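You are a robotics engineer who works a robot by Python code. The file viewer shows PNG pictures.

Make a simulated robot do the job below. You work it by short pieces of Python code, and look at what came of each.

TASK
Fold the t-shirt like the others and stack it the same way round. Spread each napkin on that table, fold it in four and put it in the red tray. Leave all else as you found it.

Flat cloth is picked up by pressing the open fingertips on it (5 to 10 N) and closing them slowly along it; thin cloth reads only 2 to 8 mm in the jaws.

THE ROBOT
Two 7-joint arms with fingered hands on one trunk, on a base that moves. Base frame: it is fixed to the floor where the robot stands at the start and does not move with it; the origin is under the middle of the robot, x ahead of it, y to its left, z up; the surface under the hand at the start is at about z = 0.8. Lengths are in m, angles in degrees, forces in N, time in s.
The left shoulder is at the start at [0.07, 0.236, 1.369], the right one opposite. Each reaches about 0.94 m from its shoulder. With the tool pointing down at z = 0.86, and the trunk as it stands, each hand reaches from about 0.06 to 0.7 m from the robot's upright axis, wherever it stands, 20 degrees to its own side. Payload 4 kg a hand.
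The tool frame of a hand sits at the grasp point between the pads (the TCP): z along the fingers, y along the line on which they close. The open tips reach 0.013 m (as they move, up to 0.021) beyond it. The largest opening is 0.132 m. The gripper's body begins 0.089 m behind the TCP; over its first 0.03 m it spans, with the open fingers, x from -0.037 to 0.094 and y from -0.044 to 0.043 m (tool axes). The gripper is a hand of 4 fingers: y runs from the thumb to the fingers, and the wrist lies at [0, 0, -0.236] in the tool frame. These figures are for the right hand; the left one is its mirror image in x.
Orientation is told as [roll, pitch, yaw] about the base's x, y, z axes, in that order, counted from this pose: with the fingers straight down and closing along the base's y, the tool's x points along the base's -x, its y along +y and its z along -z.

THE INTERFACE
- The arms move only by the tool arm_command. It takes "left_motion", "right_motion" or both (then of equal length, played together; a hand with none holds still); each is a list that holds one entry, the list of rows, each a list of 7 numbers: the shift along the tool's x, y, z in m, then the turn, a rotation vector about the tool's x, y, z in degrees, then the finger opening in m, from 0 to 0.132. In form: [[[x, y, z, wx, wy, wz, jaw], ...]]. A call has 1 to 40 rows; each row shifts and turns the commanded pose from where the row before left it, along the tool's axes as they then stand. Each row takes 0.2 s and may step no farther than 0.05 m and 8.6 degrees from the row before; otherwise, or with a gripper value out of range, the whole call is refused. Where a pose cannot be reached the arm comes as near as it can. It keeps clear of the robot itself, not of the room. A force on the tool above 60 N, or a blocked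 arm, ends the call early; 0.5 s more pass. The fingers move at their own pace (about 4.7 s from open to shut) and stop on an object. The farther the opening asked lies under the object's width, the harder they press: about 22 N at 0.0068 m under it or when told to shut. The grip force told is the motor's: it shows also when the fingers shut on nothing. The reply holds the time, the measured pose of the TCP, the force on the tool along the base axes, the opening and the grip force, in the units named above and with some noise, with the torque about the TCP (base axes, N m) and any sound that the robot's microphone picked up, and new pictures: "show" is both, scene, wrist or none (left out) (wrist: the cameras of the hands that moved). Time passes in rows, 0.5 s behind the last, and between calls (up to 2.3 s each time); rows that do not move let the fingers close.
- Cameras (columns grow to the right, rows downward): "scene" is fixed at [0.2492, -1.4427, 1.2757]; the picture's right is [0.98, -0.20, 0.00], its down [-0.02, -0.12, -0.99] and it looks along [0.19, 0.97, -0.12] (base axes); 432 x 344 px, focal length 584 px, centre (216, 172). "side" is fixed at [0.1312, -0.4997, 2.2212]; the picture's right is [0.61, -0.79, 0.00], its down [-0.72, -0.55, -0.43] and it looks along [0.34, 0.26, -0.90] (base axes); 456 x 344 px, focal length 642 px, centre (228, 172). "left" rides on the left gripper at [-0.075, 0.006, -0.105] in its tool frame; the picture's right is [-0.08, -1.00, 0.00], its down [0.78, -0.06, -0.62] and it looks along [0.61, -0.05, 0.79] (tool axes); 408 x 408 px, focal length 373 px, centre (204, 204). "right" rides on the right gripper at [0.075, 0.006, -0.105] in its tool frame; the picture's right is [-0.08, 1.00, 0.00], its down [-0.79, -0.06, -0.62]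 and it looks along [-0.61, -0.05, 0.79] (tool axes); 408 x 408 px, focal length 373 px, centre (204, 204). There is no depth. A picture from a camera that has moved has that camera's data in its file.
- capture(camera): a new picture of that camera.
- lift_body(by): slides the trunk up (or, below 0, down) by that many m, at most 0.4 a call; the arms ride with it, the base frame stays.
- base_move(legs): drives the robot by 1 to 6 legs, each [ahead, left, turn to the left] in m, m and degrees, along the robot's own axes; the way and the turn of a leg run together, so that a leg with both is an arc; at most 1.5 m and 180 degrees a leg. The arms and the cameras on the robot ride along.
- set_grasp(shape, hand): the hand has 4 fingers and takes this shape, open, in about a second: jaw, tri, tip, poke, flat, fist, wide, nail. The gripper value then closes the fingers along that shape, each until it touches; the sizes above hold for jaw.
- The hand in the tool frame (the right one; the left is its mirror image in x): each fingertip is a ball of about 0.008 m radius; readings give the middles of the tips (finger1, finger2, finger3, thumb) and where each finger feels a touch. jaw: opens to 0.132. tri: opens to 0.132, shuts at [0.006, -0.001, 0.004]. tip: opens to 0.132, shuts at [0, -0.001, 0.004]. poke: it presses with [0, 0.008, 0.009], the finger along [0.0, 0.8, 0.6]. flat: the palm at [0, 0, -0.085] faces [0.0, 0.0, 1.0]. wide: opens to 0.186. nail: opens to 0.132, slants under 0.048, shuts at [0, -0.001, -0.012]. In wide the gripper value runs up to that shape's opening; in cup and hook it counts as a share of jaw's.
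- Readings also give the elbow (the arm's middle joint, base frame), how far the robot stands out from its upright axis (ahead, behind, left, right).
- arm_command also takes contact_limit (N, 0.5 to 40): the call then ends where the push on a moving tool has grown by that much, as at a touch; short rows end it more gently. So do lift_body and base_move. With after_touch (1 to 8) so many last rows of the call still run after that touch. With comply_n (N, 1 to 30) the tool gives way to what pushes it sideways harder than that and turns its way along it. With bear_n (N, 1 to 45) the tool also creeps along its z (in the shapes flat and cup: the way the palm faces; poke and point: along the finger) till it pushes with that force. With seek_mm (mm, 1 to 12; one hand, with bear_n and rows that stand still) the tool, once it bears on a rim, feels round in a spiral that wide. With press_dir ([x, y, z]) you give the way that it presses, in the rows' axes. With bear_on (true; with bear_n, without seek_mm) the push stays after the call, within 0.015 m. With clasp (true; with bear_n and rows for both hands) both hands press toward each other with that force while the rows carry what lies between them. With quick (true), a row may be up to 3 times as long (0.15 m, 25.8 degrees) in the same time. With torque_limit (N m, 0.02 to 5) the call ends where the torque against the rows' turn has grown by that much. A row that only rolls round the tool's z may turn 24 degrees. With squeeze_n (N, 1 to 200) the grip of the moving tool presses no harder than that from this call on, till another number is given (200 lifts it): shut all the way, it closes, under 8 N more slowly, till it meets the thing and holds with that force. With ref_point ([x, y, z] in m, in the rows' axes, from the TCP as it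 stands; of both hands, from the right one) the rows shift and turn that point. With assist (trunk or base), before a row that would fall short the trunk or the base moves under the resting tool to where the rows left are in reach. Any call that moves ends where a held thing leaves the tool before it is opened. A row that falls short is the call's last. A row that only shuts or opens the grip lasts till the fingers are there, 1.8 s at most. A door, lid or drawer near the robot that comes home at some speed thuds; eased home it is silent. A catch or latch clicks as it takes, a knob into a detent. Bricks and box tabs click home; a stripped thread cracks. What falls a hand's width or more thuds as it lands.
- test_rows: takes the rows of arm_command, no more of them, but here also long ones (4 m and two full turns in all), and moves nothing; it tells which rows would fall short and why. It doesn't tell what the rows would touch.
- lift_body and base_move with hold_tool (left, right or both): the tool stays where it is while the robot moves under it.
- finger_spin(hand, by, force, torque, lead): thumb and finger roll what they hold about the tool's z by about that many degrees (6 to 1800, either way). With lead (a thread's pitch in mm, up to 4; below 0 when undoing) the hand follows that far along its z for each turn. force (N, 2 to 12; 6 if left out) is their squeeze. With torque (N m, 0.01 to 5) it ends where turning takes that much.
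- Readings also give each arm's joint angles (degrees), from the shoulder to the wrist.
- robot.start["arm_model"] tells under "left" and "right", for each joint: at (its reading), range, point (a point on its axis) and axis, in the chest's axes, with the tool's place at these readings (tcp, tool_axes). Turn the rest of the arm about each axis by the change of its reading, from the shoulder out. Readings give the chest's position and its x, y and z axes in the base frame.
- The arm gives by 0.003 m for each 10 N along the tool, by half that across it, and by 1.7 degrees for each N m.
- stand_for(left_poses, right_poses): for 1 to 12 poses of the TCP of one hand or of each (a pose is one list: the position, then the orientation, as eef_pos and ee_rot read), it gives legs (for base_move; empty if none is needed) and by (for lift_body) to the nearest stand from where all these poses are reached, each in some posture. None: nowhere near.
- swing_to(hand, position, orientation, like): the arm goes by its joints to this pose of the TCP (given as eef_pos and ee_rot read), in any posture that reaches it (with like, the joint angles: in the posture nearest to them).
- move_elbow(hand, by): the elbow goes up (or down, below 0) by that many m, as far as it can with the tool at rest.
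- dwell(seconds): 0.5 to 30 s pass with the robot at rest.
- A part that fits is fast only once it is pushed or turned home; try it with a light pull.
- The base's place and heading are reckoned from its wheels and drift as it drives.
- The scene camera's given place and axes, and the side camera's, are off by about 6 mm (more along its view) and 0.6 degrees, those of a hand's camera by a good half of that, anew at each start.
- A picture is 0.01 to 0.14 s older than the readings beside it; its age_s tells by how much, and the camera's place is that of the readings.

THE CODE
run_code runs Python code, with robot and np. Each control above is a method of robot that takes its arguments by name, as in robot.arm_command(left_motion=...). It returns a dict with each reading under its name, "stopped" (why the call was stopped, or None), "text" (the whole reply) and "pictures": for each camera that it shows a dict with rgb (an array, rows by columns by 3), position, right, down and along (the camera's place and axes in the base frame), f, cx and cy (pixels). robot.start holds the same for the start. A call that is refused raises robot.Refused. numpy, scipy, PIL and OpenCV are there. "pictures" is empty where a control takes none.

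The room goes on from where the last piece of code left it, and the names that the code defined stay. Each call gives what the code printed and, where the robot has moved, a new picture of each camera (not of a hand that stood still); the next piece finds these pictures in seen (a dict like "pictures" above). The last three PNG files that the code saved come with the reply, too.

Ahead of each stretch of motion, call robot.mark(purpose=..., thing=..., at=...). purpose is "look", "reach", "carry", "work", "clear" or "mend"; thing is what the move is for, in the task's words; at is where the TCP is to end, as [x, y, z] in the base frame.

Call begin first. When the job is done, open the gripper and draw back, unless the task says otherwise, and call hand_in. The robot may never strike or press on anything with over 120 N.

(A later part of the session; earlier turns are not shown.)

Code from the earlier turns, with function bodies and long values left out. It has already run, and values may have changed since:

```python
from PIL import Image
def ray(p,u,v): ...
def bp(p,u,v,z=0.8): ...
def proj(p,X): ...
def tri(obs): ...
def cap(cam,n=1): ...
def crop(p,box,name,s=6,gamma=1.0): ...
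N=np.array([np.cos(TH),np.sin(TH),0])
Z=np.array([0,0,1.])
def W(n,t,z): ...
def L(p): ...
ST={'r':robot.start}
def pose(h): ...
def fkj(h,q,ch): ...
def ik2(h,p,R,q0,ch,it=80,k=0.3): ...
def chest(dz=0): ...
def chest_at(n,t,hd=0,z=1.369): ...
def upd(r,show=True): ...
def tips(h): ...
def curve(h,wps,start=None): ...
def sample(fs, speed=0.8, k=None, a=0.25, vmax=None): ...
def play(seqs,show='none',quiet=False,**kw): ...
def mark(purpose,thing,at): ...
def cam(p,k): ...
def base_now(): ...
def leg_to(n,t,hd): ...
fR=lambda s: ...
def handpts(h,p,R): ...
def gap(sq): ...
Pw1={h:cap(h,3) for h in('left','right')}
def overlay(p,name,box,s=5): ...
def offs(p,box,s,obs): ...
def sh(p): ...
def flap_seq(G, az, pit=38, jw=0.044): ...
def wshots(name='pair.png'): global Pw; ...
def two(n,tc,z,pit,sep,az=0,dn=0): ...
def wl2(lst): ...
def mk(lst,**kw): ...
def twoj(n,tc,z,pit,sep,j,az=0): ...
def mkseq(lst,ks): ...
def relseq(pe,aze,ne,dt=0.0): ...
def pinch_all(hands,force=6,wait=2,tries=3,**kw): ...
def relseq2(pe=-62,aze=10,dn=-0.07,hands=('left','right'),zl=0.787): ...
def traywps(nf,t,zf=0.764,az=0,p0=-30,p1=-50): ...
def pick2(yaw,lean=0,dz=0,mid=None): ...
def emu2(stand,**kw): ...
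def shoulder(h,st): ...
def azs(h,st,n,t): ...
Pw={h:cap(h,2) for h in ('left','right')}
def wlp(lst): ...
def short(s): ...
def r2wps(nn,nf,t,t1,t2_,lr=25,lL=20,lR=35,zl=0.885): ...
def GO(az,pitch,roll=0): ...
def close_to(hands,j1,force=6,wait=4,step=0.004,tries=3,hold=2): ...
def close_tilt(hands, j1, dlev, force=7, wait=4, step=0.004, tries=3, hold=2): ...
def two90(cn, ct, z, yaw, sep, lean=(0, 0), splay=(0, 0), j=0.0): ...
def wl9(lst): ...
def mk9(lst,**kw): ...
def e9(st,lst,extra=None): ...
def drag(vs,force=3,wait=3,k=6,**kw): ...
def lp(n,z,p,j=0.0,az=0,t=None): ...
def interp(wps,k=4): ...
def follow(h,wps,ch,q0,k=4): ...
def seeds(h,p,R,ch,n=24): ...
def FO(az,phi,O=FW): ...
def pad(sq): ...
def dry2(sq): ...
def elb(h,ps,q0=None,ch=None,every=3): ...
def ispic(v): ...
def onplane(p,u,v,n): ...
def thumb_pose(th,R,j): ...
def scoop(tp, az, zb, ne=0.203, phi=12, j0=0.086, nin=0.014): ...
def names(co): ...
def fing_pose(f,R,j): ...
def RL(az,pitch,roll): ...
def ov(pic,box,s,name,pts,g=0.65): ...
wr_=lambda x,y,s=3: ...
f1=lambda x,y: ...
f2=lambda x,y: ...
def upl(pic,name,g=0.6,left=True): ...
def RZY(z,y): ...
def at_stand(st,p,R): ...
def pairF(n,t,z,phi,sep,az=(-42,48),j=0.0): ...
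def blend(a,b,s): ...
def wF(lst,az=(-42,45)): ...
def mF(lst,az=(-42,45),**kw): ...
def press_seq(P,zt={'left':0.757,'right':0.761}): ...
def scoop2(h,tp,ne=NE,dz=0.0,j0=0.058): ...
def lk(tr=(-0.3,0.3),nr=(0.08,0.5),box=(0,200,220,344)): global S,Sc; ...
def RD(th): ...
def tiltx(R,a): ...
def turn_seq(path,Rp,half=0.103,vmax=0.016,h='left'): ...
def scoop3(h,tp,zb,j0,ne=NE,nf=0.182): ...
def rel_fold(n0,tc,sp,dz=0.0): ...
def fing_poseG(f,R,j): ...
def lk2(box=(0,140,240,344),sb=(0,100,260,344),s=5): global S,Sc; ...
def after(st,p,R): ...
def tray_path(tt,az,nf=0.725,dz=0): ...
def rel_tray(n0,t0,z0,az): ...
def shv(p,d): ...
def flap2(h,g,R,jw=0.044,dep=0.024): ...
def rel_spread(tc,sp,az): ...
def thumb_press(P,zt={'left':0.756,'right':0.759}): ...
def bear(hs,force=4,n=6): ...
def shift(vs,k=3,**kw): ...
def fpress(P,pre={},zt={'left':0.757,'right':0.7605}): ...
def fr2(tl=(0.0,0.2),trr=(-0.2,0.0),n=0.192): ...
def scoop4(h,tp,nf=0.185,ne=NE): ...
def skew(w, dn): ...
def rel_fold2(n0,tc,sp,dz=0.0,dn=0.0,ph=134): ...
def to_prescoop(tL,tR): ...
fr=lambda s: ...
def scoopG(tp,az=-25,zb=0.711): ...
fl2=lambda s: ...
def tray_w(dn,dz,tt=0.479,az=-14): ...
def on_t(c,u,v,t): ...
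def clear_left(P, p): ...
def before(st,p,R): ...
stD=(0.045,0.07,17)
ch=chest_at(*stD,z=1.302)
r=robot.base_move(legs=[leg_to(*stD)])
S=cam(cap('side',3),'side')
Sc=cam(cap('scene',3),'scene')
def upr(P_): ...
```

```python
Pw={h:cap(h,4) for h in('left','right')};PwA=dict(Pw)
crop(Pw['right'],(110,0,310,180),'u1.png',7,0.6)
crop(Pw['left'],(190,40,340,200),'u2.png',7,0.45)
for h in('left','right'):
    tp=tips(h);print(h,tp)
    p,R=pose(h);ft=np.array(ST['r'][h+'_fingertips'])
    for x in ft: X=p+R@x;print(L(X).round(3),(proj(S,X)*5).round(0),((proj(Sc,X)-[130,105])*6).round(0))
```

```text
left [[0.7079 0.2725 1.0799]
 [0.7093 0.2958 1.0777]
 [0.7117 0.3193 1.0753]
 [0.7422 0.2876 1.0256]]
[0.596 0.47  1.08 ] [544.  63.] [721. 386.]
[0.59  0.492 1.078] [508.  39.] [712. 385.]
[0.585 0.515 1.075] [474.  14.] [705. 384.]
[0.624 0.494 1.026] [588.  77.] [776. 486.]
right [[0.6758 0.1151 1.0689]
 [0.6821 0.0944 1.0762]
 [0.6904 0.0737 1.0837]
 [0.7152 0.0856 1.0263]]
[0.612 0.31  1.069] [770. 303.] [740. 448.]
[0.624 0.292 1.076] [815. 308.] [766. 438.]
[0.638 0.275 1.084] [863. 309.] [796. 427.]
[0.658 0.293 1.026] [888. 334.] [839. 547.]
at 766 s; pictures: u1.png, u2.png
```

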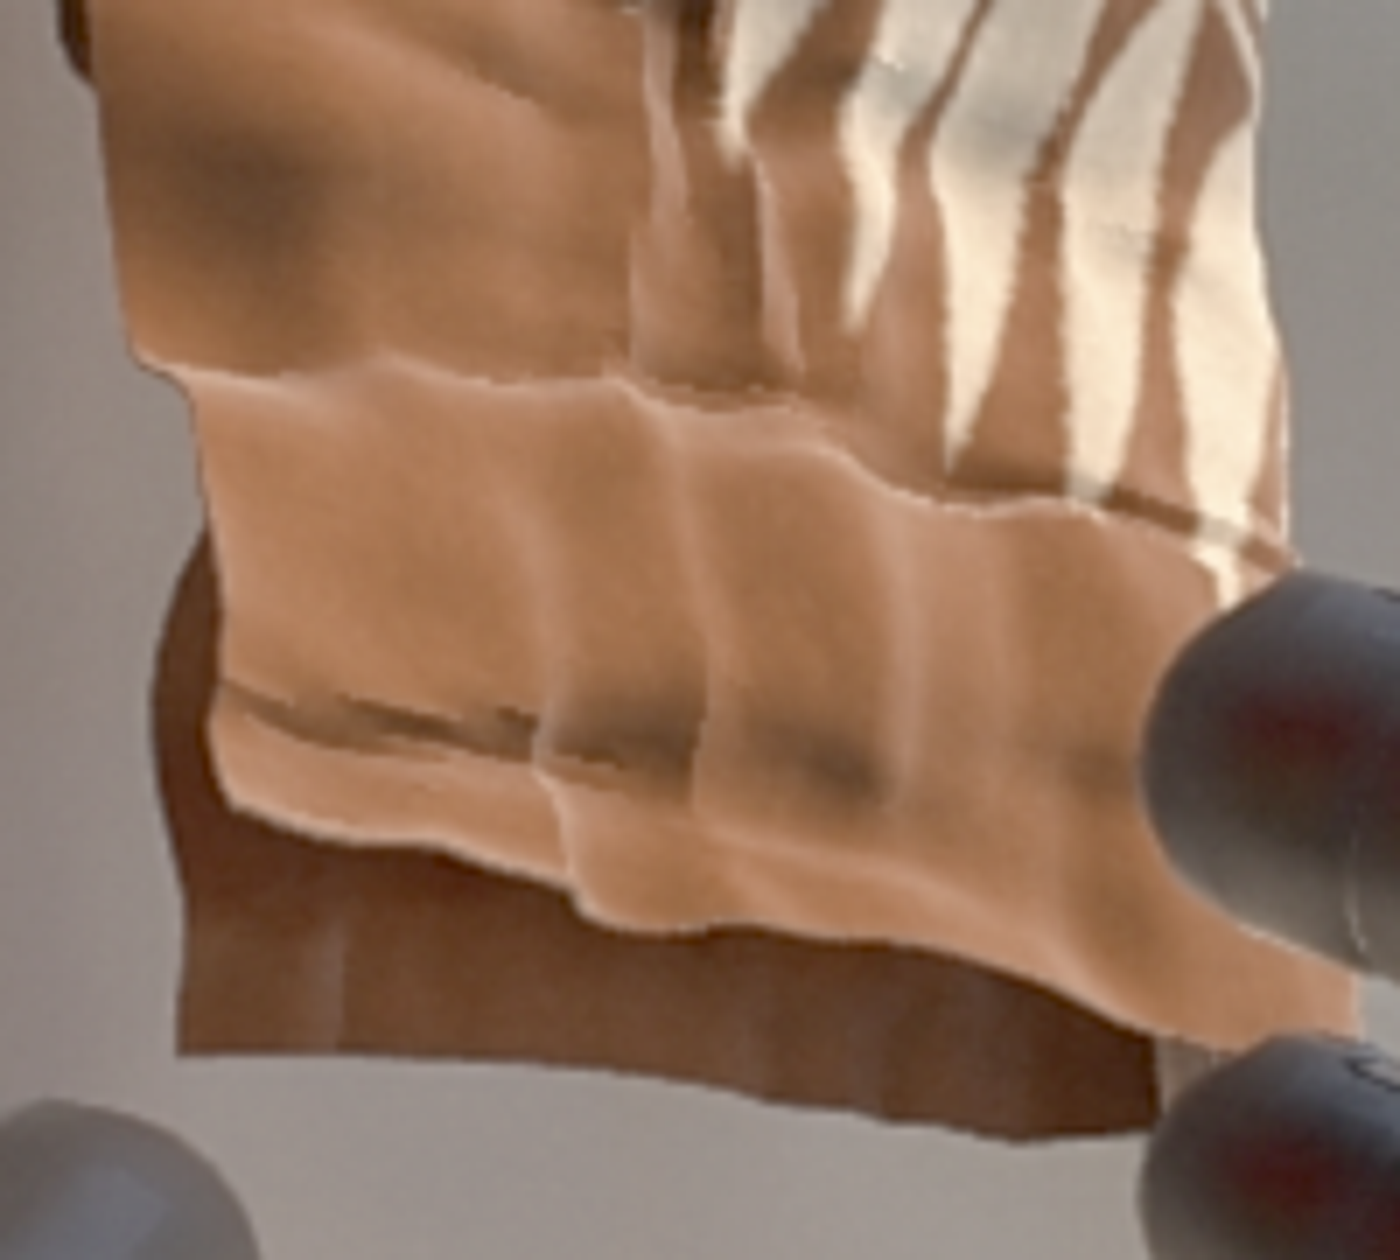

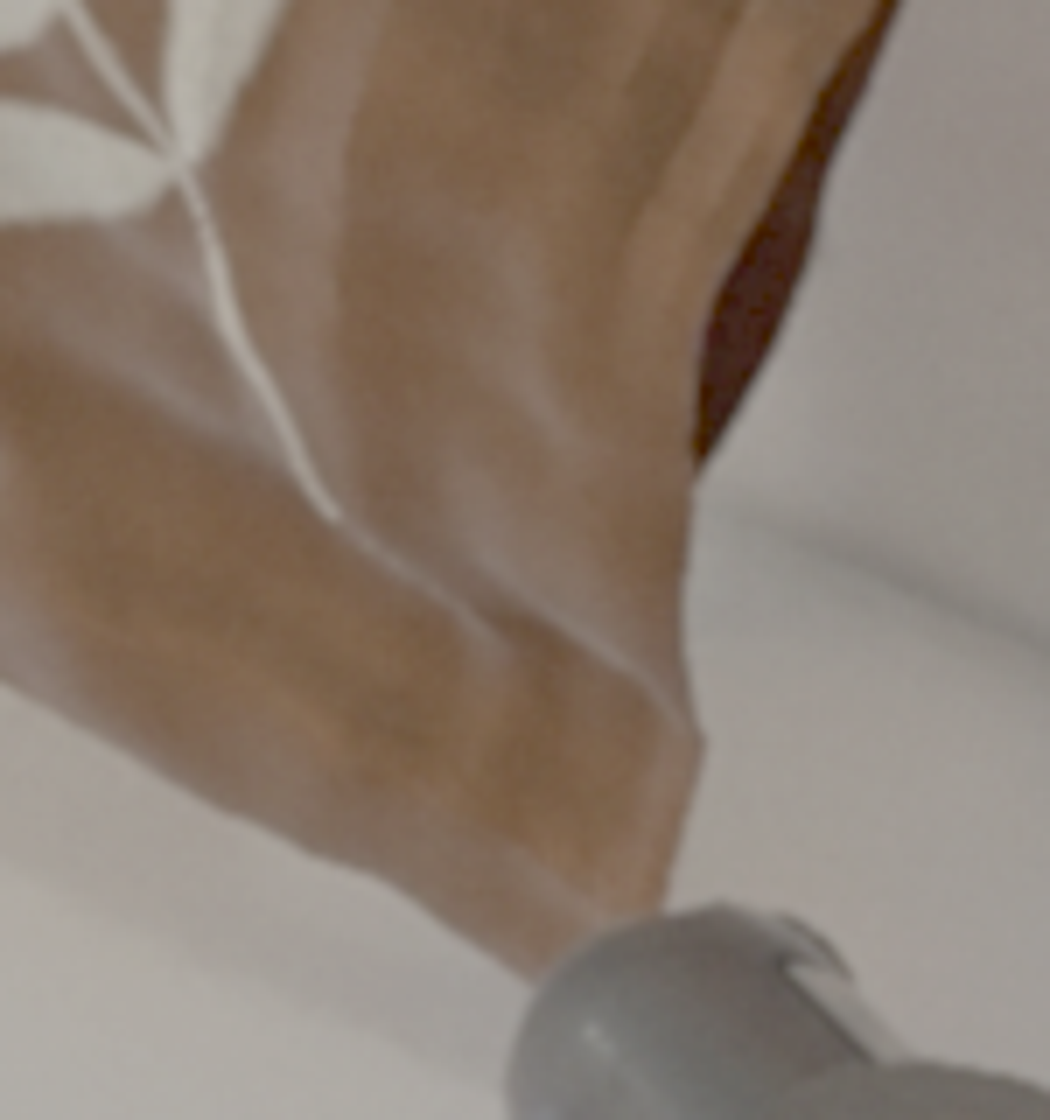

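```python
DR=-0.005*N;DL=-0.012*N
def T3(*o): x=tri(list(o));return L(x[0]).round(4),[e.tolist() for e in x[1]]
print('R corner',T3((Pw['right'],142.9,115),(shv(S,DR),193.4,22.2),(shv(Sc,DR),299.3,178.6)))
print('R corner rc+side',T3((Pw['right'],142.9,115),(shv(S,DR),193.4,22.2)))
print('ridge',T3((Pw['right'],129,50),(shv(Sc,DR),299.3,178.6)))
print('back corner',T3((Pw['right'],135.4,150.7),(shv(Sc,DR),313.3,176)))
# earlier left picture
def from_front(t,z,n=0.74): return proj(Pw1['left'],W(n,t,z))
def up2raw(x,y): return (y/3,408-x/3)
for nm,a,b in [('Rc',(612,711),(142.9,115)),('ridge',(513,698),(129,50)),('ridge2',(513,690),(137,55)),('back',(757,729),(135.4,150.7))]:
    print(nm,T3((Pw1['left'],*up2raw(*a)),(Pw['right'],*b)))
for nm,a,b in [('Lc',(85,640),(283,185)),('kink',(147,638),(290.7,146)),('stem',(262,475),(215.7,63))]:
    print(nm,T3((Pw1['left'],*up2raw(*a)),(Pw['left'],*b)))
def on_n(c,u,v,n):
    o,d=ray(c,u,v);lo=L(o);ld=L(o+d)-lo;return lo+ld*(n-lo[0])/ld[0]
for n_ in(0.71,0.72,0.73,0.74): x=on_n(Pw['left'],290.7,146,n_);print(x.round(3),((proj(shv(Sc,DL),W(*x))-[280,105])*14).round())
```

```text
R corner (array([0.7336, 0.3453, 1.0706]), [[-1.7, 0.8], [0.0, -0.2], [-0.3, -0.2]])
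R corner rc+side (array([0.7328, 0.3451, 1.0711]), [[-0.4, 0.8], [-0.2, -0.1]])
ridge (array([0.7357, 0.3861, 1.0659]), [[-1.9, 0.3], [-0.2, -0.4]])
back corner (array([0.7721, 0.3328, 1.0803]), [[-0.9, 0.2], [-0.1, -0.2]])
Rc (array([0.7521, 0.3503, 1.0765]), [[-4.4, 1.7], [-4.7, 2.5]])
ridge (array([0.7761, 0.4061, 1.0808]), [[-3.5, 1.4], [-4.0, 2.2]])
ridge2 (array([0.7646, 0.3969, 1.0811]), [[-4.3, 1.8], [-4.9, 2.7]])
back (array([0.8   , 0.3377, 1.0888]), [[-4.2, 1.6], [-4.1, 2.3]])
Lc (array([0.7813, 0.6643, 1.0744]), [[-0.5, 0.0], [0.6, 0.1]])
kink (array([0.7813, 0.6158, 1.0788]), [[0.2, 0.0], [-0.4, -0.1]])
stem (array([0.7626, 0.5535, 1.1474]), [[-2.1, 0.4], [3.0, -0.2]])
[0.71  0.553 1.057] [154. 970.]
[0.72  0.562 1.06 ] [197. 953.]
[0.73  0.57  1.063] [241. 936.]
[0.74  0.579 1.066] [283. 919.]
at 766 s; pictures: none, as the robot has not moved
```

```python
S=cam(cap('side',6),'side');Sc=cam(cap('scene',6),'scene')
Sr=shv(S,DR)
for x,y in [(455,355),(440,298),(400,272),(370,250),(335,130),(305,0)]:
    print((x,y),L(bp(Sr,165+x/16,y/16,1.070)).round(3),'-> rc crop',((proj(Pw['right'],bp(Sr,165+x/16,y/16,1.070))-[110,0])*7).round())
print(L(Pw['right']['position']).round(3),L(Pw['left']['position']).round(3))
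for x,y in [(230,805),(212,720),(225,600),(190,395),(135,355),(100,90)]:
    print((x,y),L(bp(Pw['right'],110+x/7,y/7,1.071)).round(3))
for x,y in [(650,1020),(665,910),(705,745),(683,620),(695,480),(700,330),(820,90)]:
    print((x,y),L(bp(Pw['left'],190+x/7,40+y/7,1.066)).round(3),on_n(Pw['left'],190+x/7,40+y/7,0.73).round(3))
crop(S,(170,0,220,30),'side.png',24,0.7);crop(Sc,(288,150,324,184),'scene_c.png',30,0.6)
```

```text
(455, 355) [0.734 0.345 1.07 ] -> rc crop [212. 810.]
(440, 298) [0.737 0.355 1.07 ] -> rc crop [186. 718.]
(400, 272) [0.735 0.362 1.07 ] -> rc crop [189. 631.]
(370, 250) [0.734 0.367 1.07 ] -> rc crop [189. 563.]
(335, 130) [0.742 0.388 1.07 ] -> rc crop [138. 374.]
(305, 0) [0.751 0.409 1.07 ] -> rc crop [ 82. 192.]
[0.53  0.276 0.981] [0.532 0.396 1.003]
(230, 805) [0.732 0.345 1.071]
(212, 720) [0.734 0.354 1.071]
(225, 600) [0.729 0.362 1.071]
(190, 395) [0.733 0.382 1.071]
(135, 355) [0.744 0.391 1.071]
(100, 90) [0.747 0.417 1.071]
(650, 1020) [0.75  0.632 1.066] [0.73 0.61 1.06]
(665, 910) [0.743 0.607 1.066] [0.73  0.594 1.062]
(705, 745) [0.741 0.58  1.066] [0.73  0.571 1.063]
(683, 620) [0.723 0.552 1.066] [0.73  0.558 1.068]
(695, 480) [0.716 0.532 1.066] [0.73  0.543 1.071]
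(700, 330) [0.709 0.514 1.066] [0.73  0.528 1.074]
(820, 90) [0.722 0.499 1.066] [0.73  0.504 1.069]
at 766 s; pictures: side.png, scene_c.png
```

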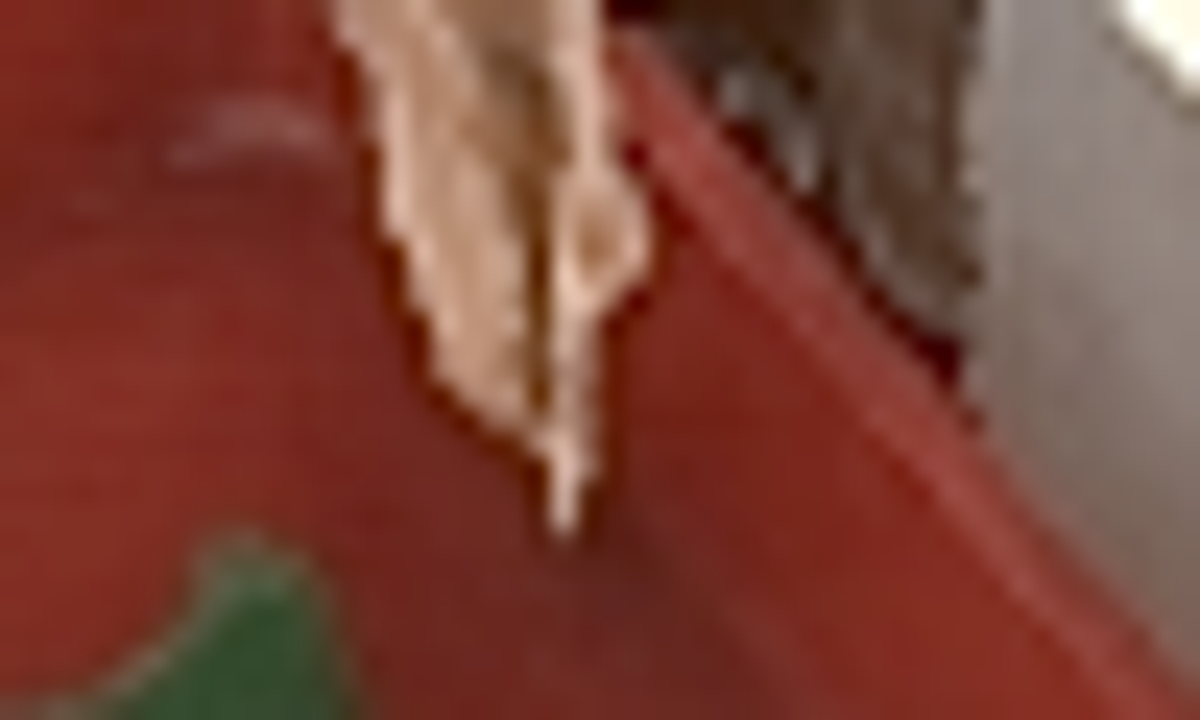

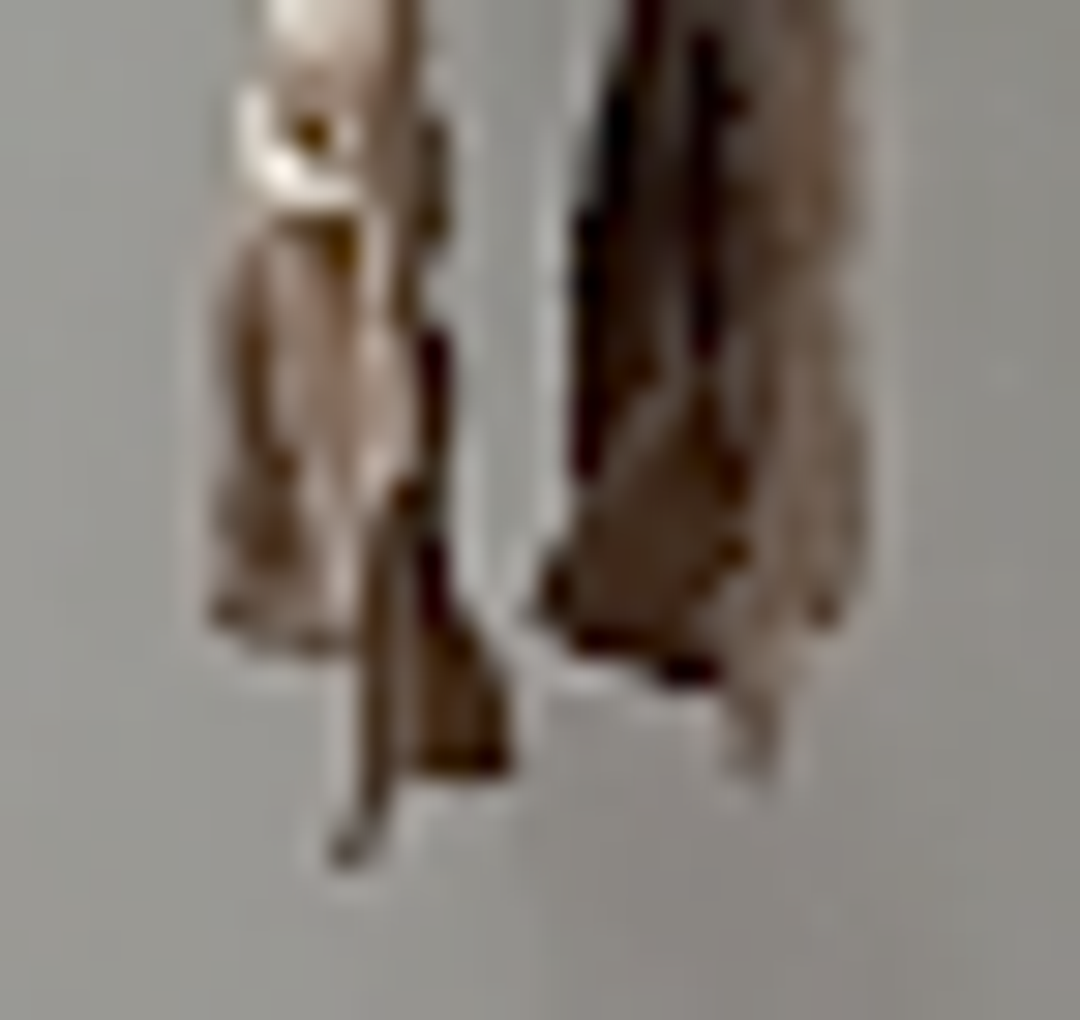

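```python
for x,y in [(760,520),(1000,625)]: print(on_n(Pw['left'],190+x/7,40+y/7,0.895).round(3))
print('rail end',on_n(Pw['left'],160,135,0.745).round(3))
print('scene wall corner',on_n(shv(Sc,DL),349,150,0.895).round(3))
ch=chest()
for az_ in (15,20,25):
    q=np.array(ST['r']['left_joint angles']);R=FO(az_,-38);c=W(0.73,0.575,1.064)
    for p,_,_ in [thumb_pose(c-0.05*N-0.018*Z,R,0.044),thumb_pose(c+0.017*N-0.012*Z,R,0.044),(c+0.024*Z,R,0),(W(0.68,0.54,1.14),R,0)]:
        q,e,P,mg=ik2('left',p,R,q,ch,it=14,k=0.05);print(az_,L(p).round(3),q.round().astype(int),round(e,4),'elb',L(P[3]).round(2),'w',L(P[4]).round(3),L(P[5]).round(3))
```

```text
[0.895 0.667 1.114]
[0.895 0.667 1.071]
rail end [0.745 0.642 1.199]
scene wall corner [0.895 0.606 1.133]
15 [0.657 0.574 1.069] [ 25  21 -41  63  52  28  54] 0.0 elb [0.15 0.47 1.01] w [0.417 0.466 0.909] [0.477 0.513 0.928]
15 [0.724 0.574 1.075] [ 36  11 -38  43  48  36  55] 0.0 elb [0.23 0.43 1.04] w [0.487 0.46  0.923] [0.544 0.513 0.934]
15 [0.73  0.575 1.088] [ 37  11 -38  45  47  34  54] 0.0 elb [0.23 0.44 1.04] w [0.492 0.463 0.934] [0.55  0.514 0.948]
15 [0.68 0.54 1.14] [ 29  24 -45  75  50  17  47] 0.0 elb [0.16 0.49 1.03] w [0.437 0.444 0.97 ] [0.5   0.479 1.   ]
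20 [0.657 0.574 1.069] [ 25  19 -40  65  54  25  52] 0.0 elb [0.16 0.46 1.01] w [0.424 0.444 0.912] [0.482 0.493 0.932]
20 [0.724 0.574 1.075] [ 36   8 -36  44  50  32  54] 0.0 elb [0.23 0.42 1.04] w [0.494 0.439 0.926] [0.549 0.493 0.938]
20 [0.73  0.575 1.088] [ 36   9 -37  46  50  30  53] 0.0 elb [0.24 0.43 1.04] w [0.498 0.441 0.937] [0.555 0.494 0.951]
20 [0.68 0.54 1.14] [ 28  20 -44  76  52  14  44] 0.0 elb [0.17 0.47 1.02] w [0.444 0.421 0.973] [0.505 0.459 1.003]
25 [0.657 0.573 1.069] [ 25  16 -39  65  56  22  49] 0.0 elb [0.16 0.44 1.  ] w [0.432 0.423 0.917] [0.489 0.473 0.937]
25 [0.724 0.573 1.075] [ 36   6 -35  45  53  29  52] 0.0 elb [0.24 0.41 1.03] w [0.502 0.417 0.931] [0.556 0.473 0.943]
25 [0.73  0.575 1.088] [ 36   7 -35  46  52  27  51] 0.0 elb [0.24 0.41 1.04] w [0.507 0.42  0.942] [0.561 0.475 0.956]
25 [0.68 0.54 1.14] [ 28  17 -42  76  55  12  41] 0.0 elb [0.18 0.45 1.01] w [0.452 0.398 0.977] [0.511 0.44  1.008]
at 766 s; pictures: none, as the robot has not moved
```

```python
AZB=(12,38);RB={'left':FO(12,-38),'right':FO(38,-38)}
cL=(0.73,0.578,1.062);cR=(0.733,0.368,1.071)
w={h:[thumb_pose(W(*c)-0.04*N-0.018*Z,RB[h],0.044)] for h,c in(('left',cL),('right',cR))}
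sq=sample({h:curve(h,w[h])[0] for h in w},vmax=0.025)
mark('reach','brown napkin',w['left'][0][0])
if dry2(sq): r=play(sq)
print(L(ST['r']['left_elbow']).round(3))
Pw={h:cap(h,4) for h in('left','right')};upr(Pw)
S=cam(cap('side',3),'side');Sc=cam(cap('scene',3),'scene');crop(Sc,(220,110,340,240),'scene_c.png',9,0.6)
crop(Pw['left'],(150,60,408,300),'u2.png',5,0.45)
```

```text
6 every row is in reach
left 
left ntz [0.6675 0.5784 1.0653] rpy [127.2, -7.4, -97.6] F [1.7, -1.6, -2.4] w 0.0436 gf 0.1 q [27, 21, -40, 60, 49, 32, 55]
right ntz [0.6716 0.3659 1.0765] rpy [121.4, -22.3, -75.2] F [0.3, -4.3, -2.6] w 0.0422 gf 0.0 q [39, 10, -80, 70, 57, 8, 16]
clock 768.2 base [0.066, 0.0534, 2.0] chest z 1.3012
[0.161 0.473 1.016]
at 768 s; pictures: scene, right, left, side, pair.png, scene_c.png, u2.png
```

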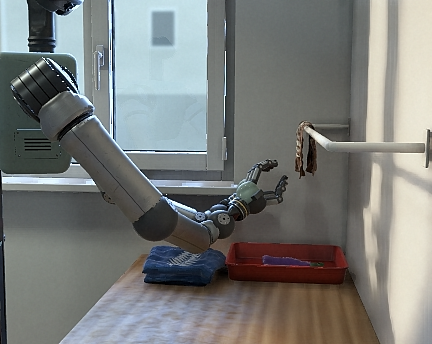

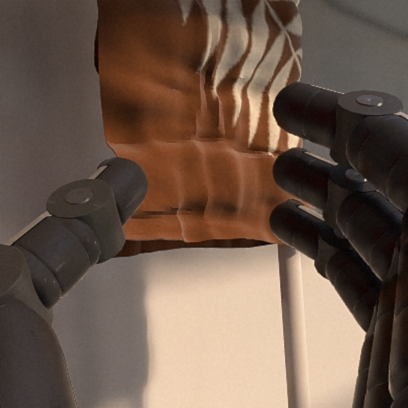

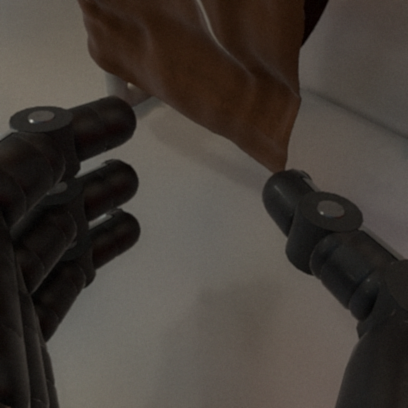

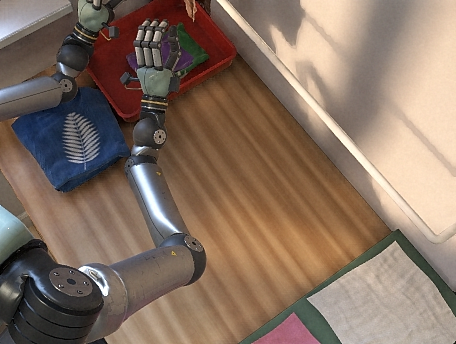

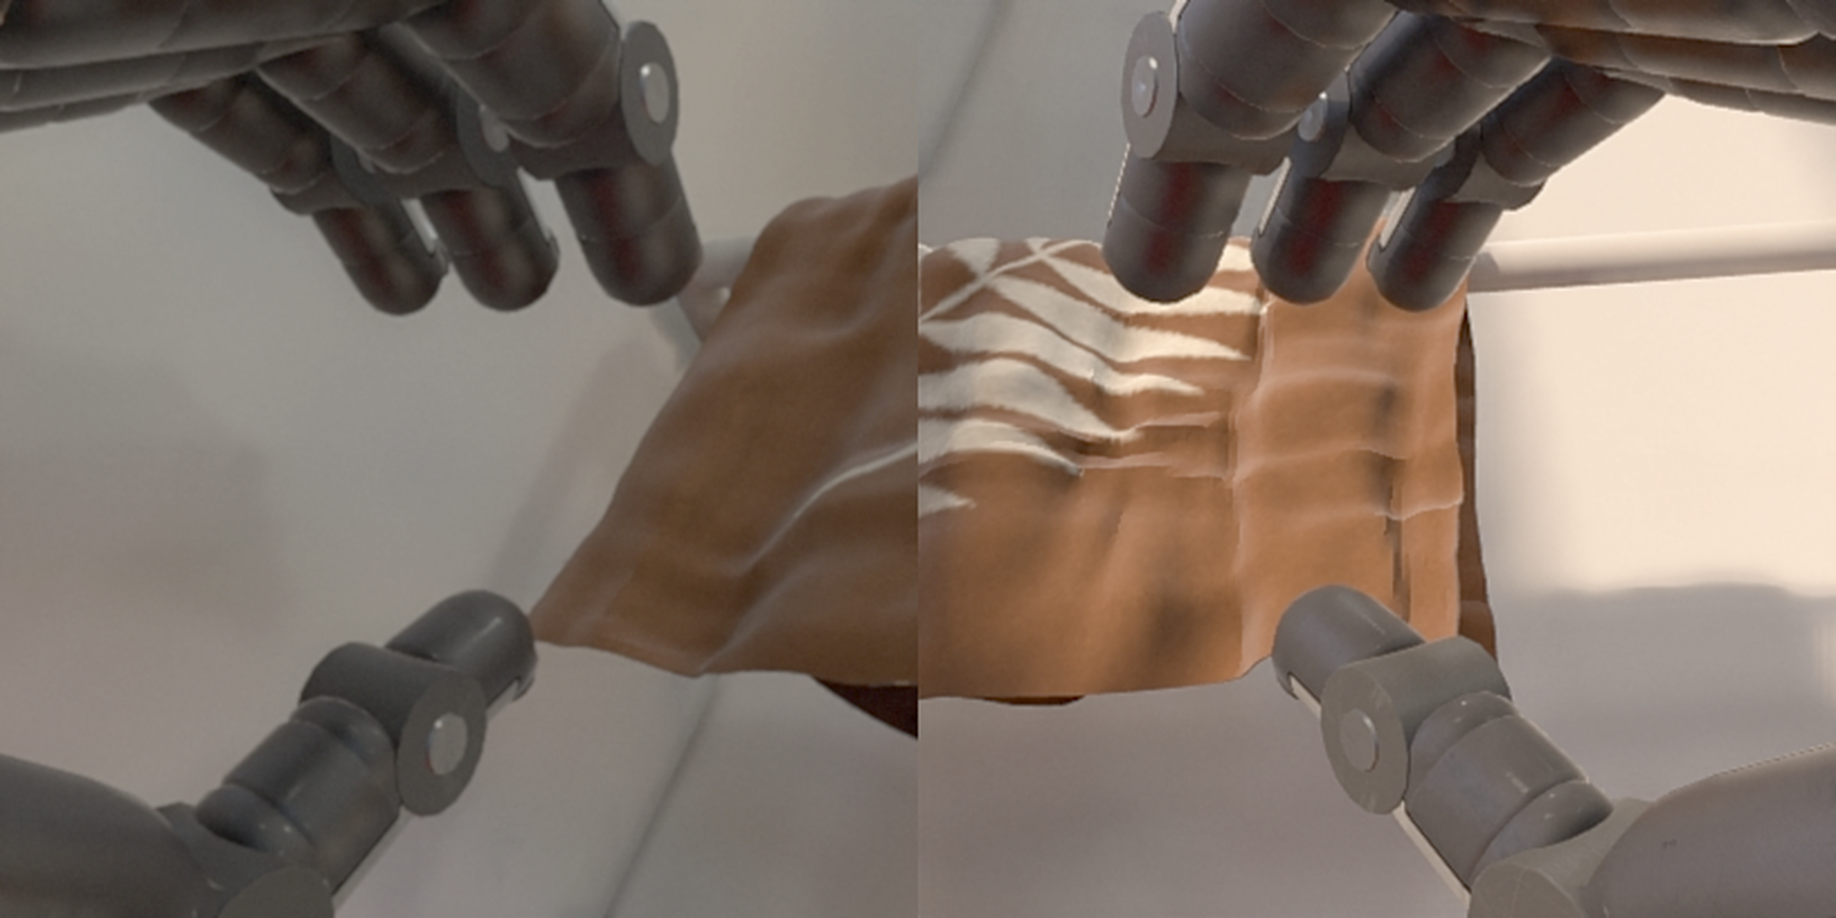

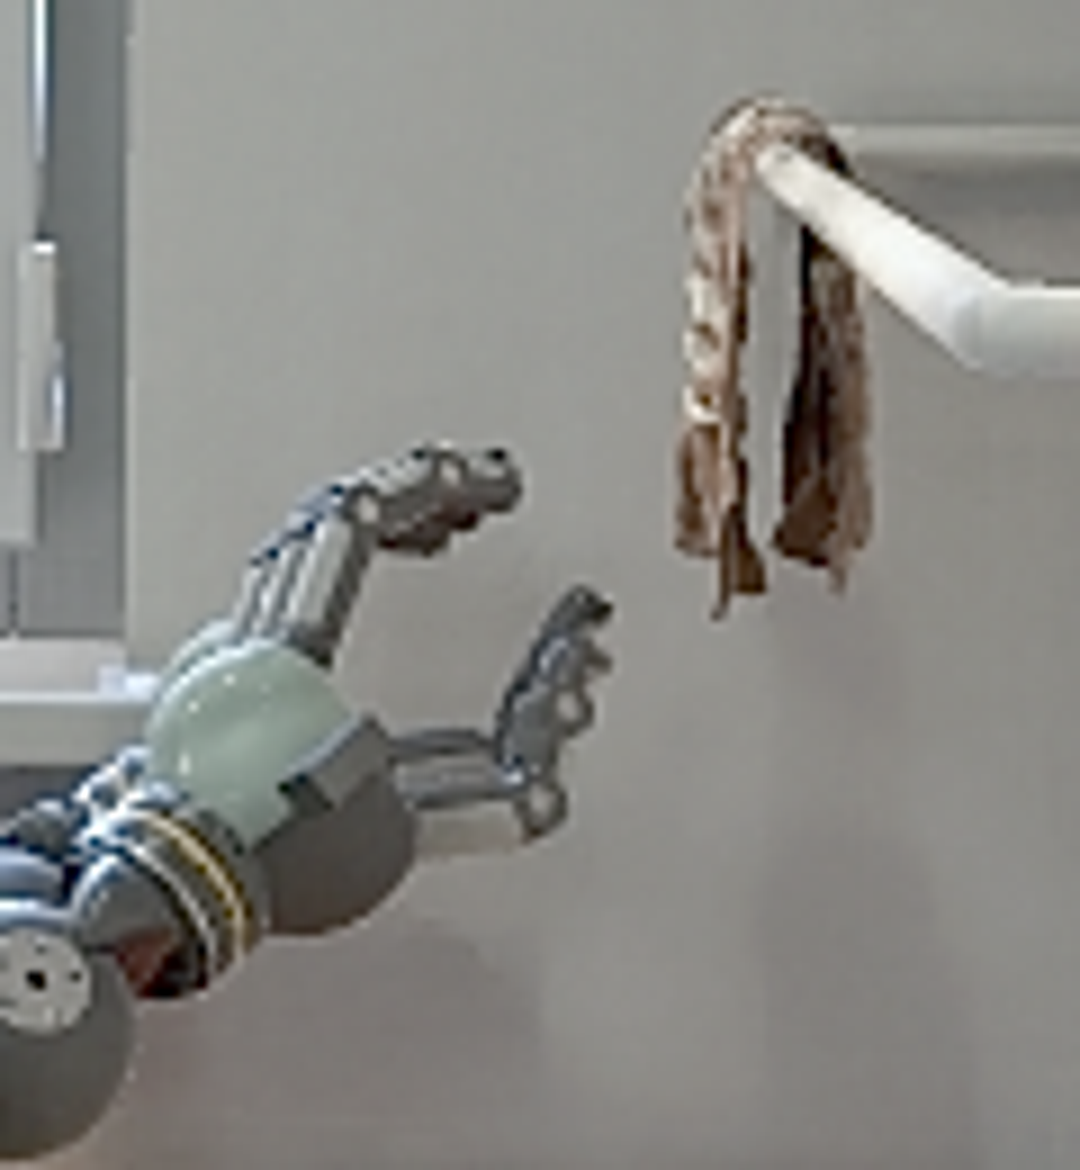

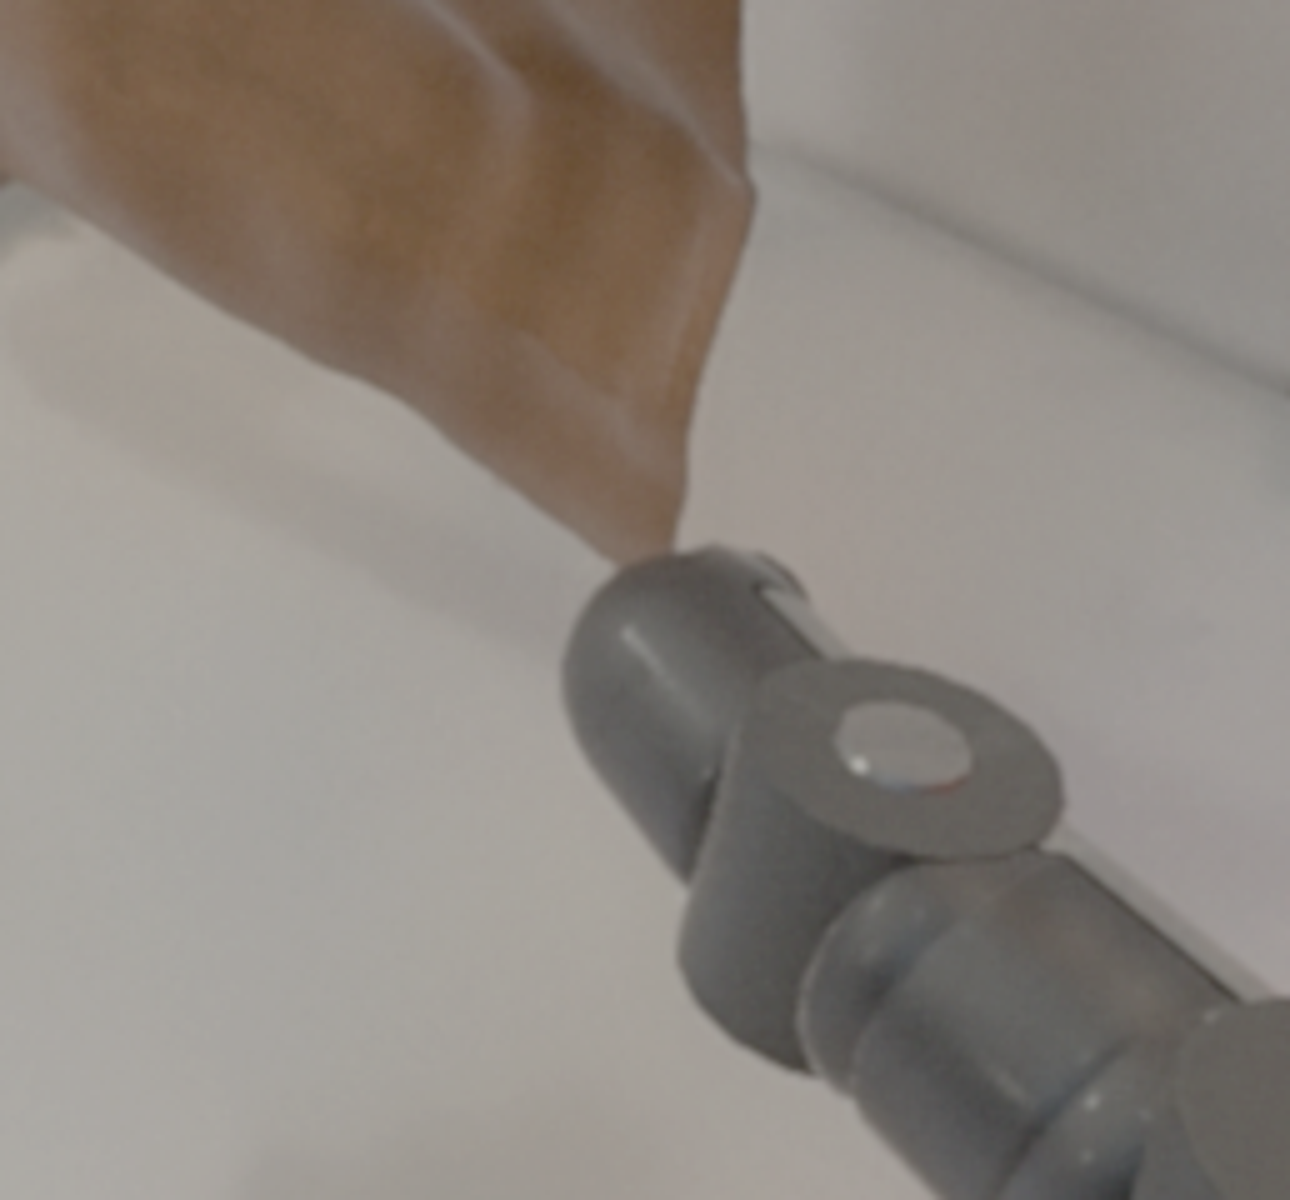

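```python
f2=lambda x,y:(150+x/5,60+y/5);f1=lambda x,y:(190+x/7,40+y/7)
for nm,a,b in [('kink',(705,742),(755,192)),('edge bump',(385,880),(400,402)),('fold tip',(505,635),(532,100)),('hem x',(600,915),(625,410))]:
    print(nm,T3((PwA['left'],*f1(*a)),(Pw['left'],*f2(*b))))
for n_ in(0.725,0.735,0.745): print(on_n(Pw['left'],*f2(668,603),n_).round(3),on_n(Pw['left'],*f2(755,192),n_).round(3),on_n(Pw['left'],*f2(695,400),n_).round(3))
print('rail',[on_n(Pw['left'],113,88,n_).round(3) for n_ in(0.745,0.755)])
for h in('left','right'):
    X=tips(h)[3];print(h,L(X).round(3),((proj(Sc,X)-[220,110])*9).round())
print('R ridge',T3((PwA['right'],110+135/7,355/7),(Pw['right'],107,141)),T3((PwA['right'],110+545/7,770/7),(Pw['right'],179,211)))
```

```text
kink (array([0.7346, 0.5749, 1.0649]), [[-0.9, -0.0], [1.5, 0.1]])
edge bump (array([0.7463, 0.628 , 1.1031]), [[-0.7, 0.4], [1.1, -0.6]])
fold tip (array([0.7465, 0.5839, 1.0939]), [[-1.0, 0.2], [1.5, -0.4]])
hem x (array([0.7296, 0.5989, 1.0691]), [[-0.6, 0.1], [0.9, -0.1]])
[0.725 0.614 1.058] [0.725 0.569 1.062] [0.725 0.59  1.062]
[0.735 0.624 1.061] [0.735 0.575 1.066] [0.735 0.599 1.065]
[0.745 0.634 1.064] [0.745 0.582 1.069] [0.745 0.607 1.068]
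rail [array([0.745, 0.64 , 1.205]), array([0.755, 0.65 , 1.218])]
left [0.689 0.579 1.042] [543. 609.]
right [0.693 0.368 1.054] [564. 655.]
R ridge (array([0.7545, 0.3961, 1.0747]), [[-0.7, -0.1], [0.9, 0.0]]) (array([0.7477, 0.357 , 1.1117]), [[-0.4, 0.0], [0.5, -0.0]])
at 768 s; pictures: none, as the robot has not moved
```

```python
AZB=(18,38);RB={'left':FO(18,-38),'right':FO(38,-38)}
cL=(0.737,0.595,1.063);cR=(0.738,0.369,1.070)
sq={'left':flap2('left',cL,RB['left']),'right':flap2('right',cR,RB['right'])}
s1={h:v[:7] for h,v in sq.items()};s2={h:v[7:] for h,v in sq.items()}
mark('reach','brown napkin',sq['left'][-1][0])
if dry2(sq): r=play(s1)
Pw={h:cap(h,3) for h in('left','right')};upr(Pw)
Sc=cam(cap('scene',3),'scene');crop(Sc,(220,110,340,240),'scene_c.png',9,0.6)
```

```text
17 every row is in reach
left 
left ntz [0.7334 0.5946 1.09  ] rpy [126.9, -11.1, -93.3] F [1.9, -1.7, -2.6] w 0.0376 gf 0.0 q [37, 11, -35, 45, 46, 34, 54]
right ntz [0.7348 0.3661 1.0959] rpy [121.8, -22.4, -75.8] F [0.2, -4.4, -2.7] w 0.0366 gf 0.0 q [44, 8, -76, 61, 53, 10, 22]
clock 770.8 base [0.066, 0.0534, 2.0] chest z 1.3016
at 771 s; pictures: scene, right, left, side, pair.png, scene_c.png
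```

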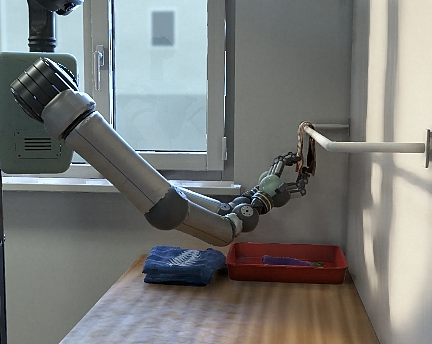

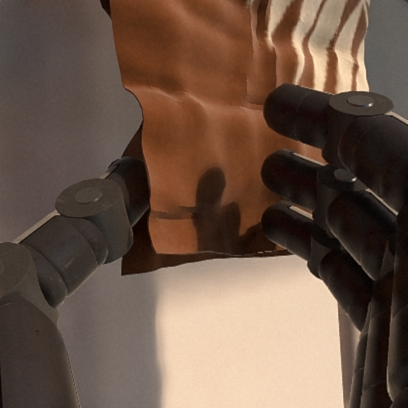

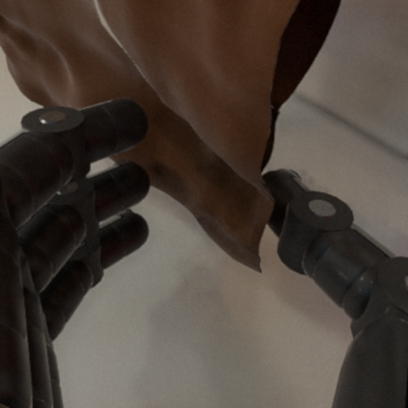

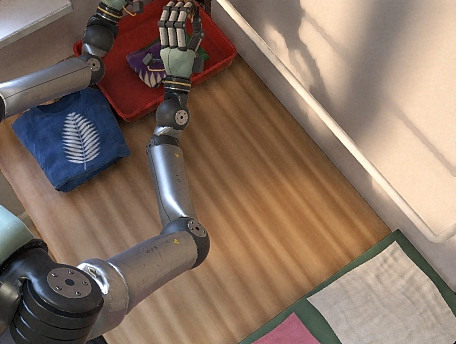

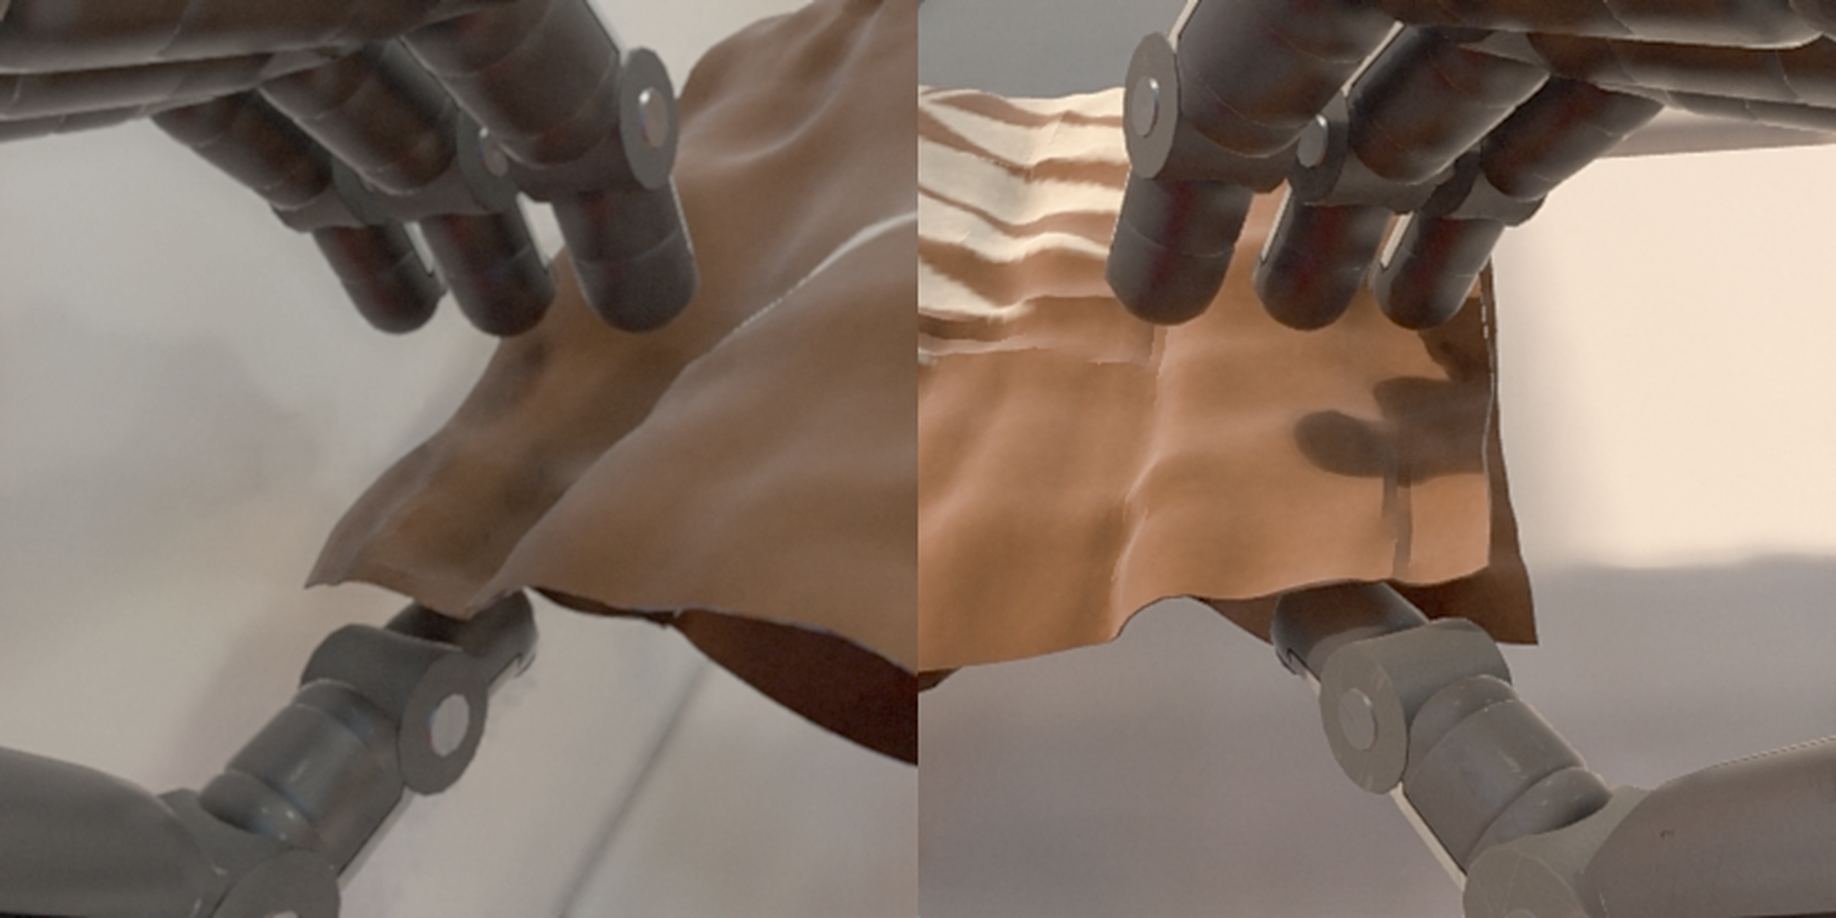

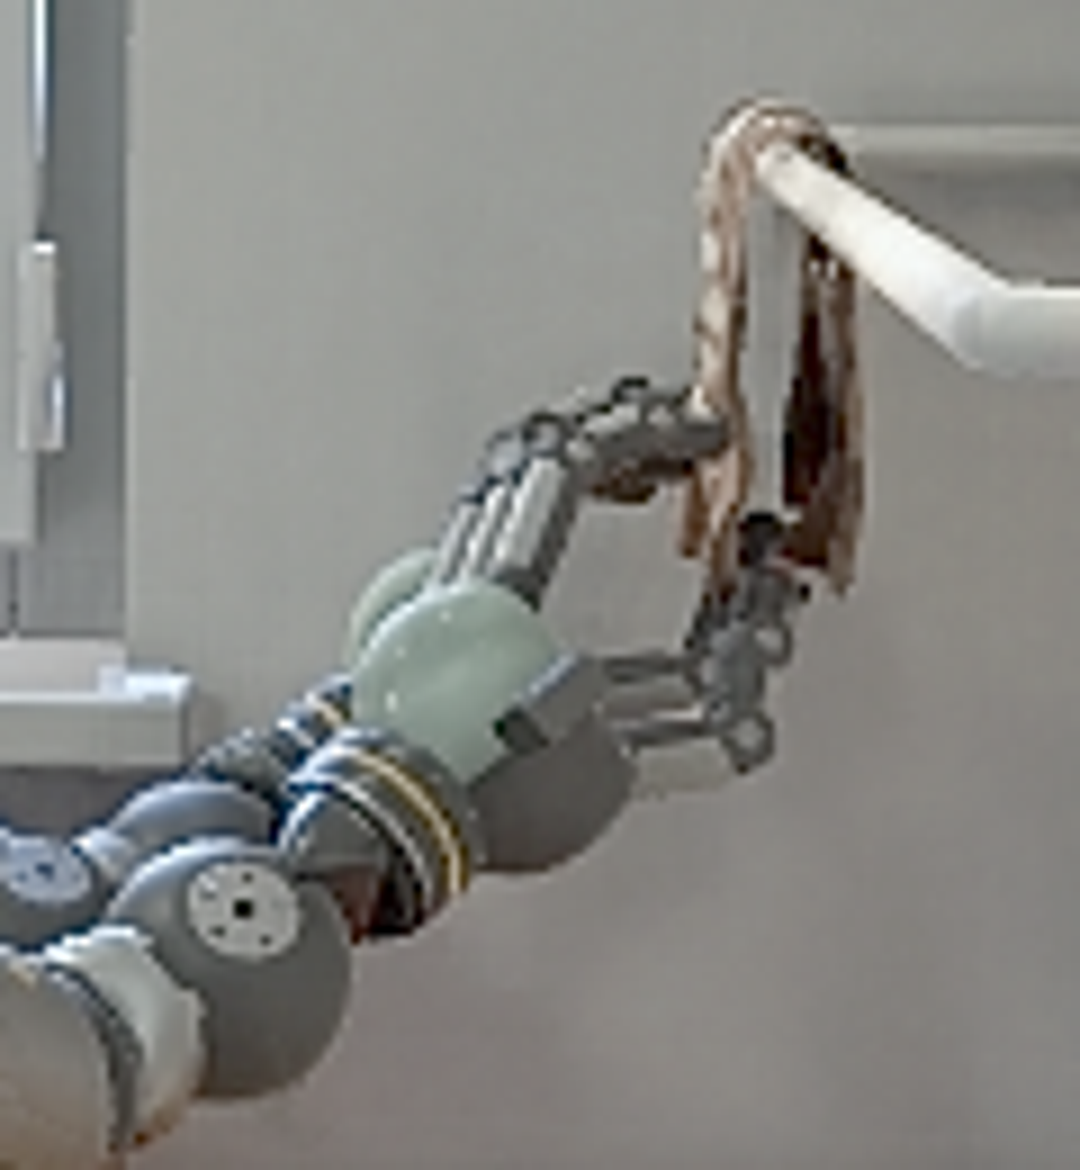

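```python
print('kink',T3((PwA['left'],*f1(705,742)),(Pw['left'],274,199)))
for n_ in(0.72,0.73,0.74): print(on_n(Pw['left'],260.5,272,n_).round(3),on_n(Pw['right'],155.5,253,n_).round(3))
print('Rc',T3((PwA['right'],142.9,115),(Pw['right'],155.5,253)))
print('Rback',T3((PwA['right'],135.4,150.7),(Pw['right'],121.5,275)))
for h in('left','right'): print(L(tips(h)[3]).round(3),[L(x).round(3) for x in tips(h)[:3]])
crop(Pw['left'],(170,110,330,290),'u2.png',7,0.45)
```

```text
kink (array([0.7263, 0.5675, 1.0628]), [[-1.4, -0.3], [3.6, 1.2]])
[0.72  0.593 1.057] [0.72  0.348 1.068]
[0.73  0.613 1.059] [0.73  0.346 1.073]
[0.74  0.633 1.061] [0.74  0.345 1.078]
Rc (array([0.7321, 0.3457, 1.0724]), [[2.0, -0.4], [-4.1, 0.9]])
Rback (array([0.7729, 0.3331, 1.0802]), [[-1.3, 0.1], [2.3, -0.2]])
[0.753 0.595 1.07 ] [array([0.727, 0.574, 1.118]), array([0.721, 0.595, 1.113]), array([0.715, 0.618, 1.11 ])]
[0.753 0.368 1.076] [array([0.71 , 0.387, 1.11 ]), array([0.722, 0.37 , 1.119]), array([0.733, 0.351, 1.128])]
at 771 s; pictures: u2.png
```

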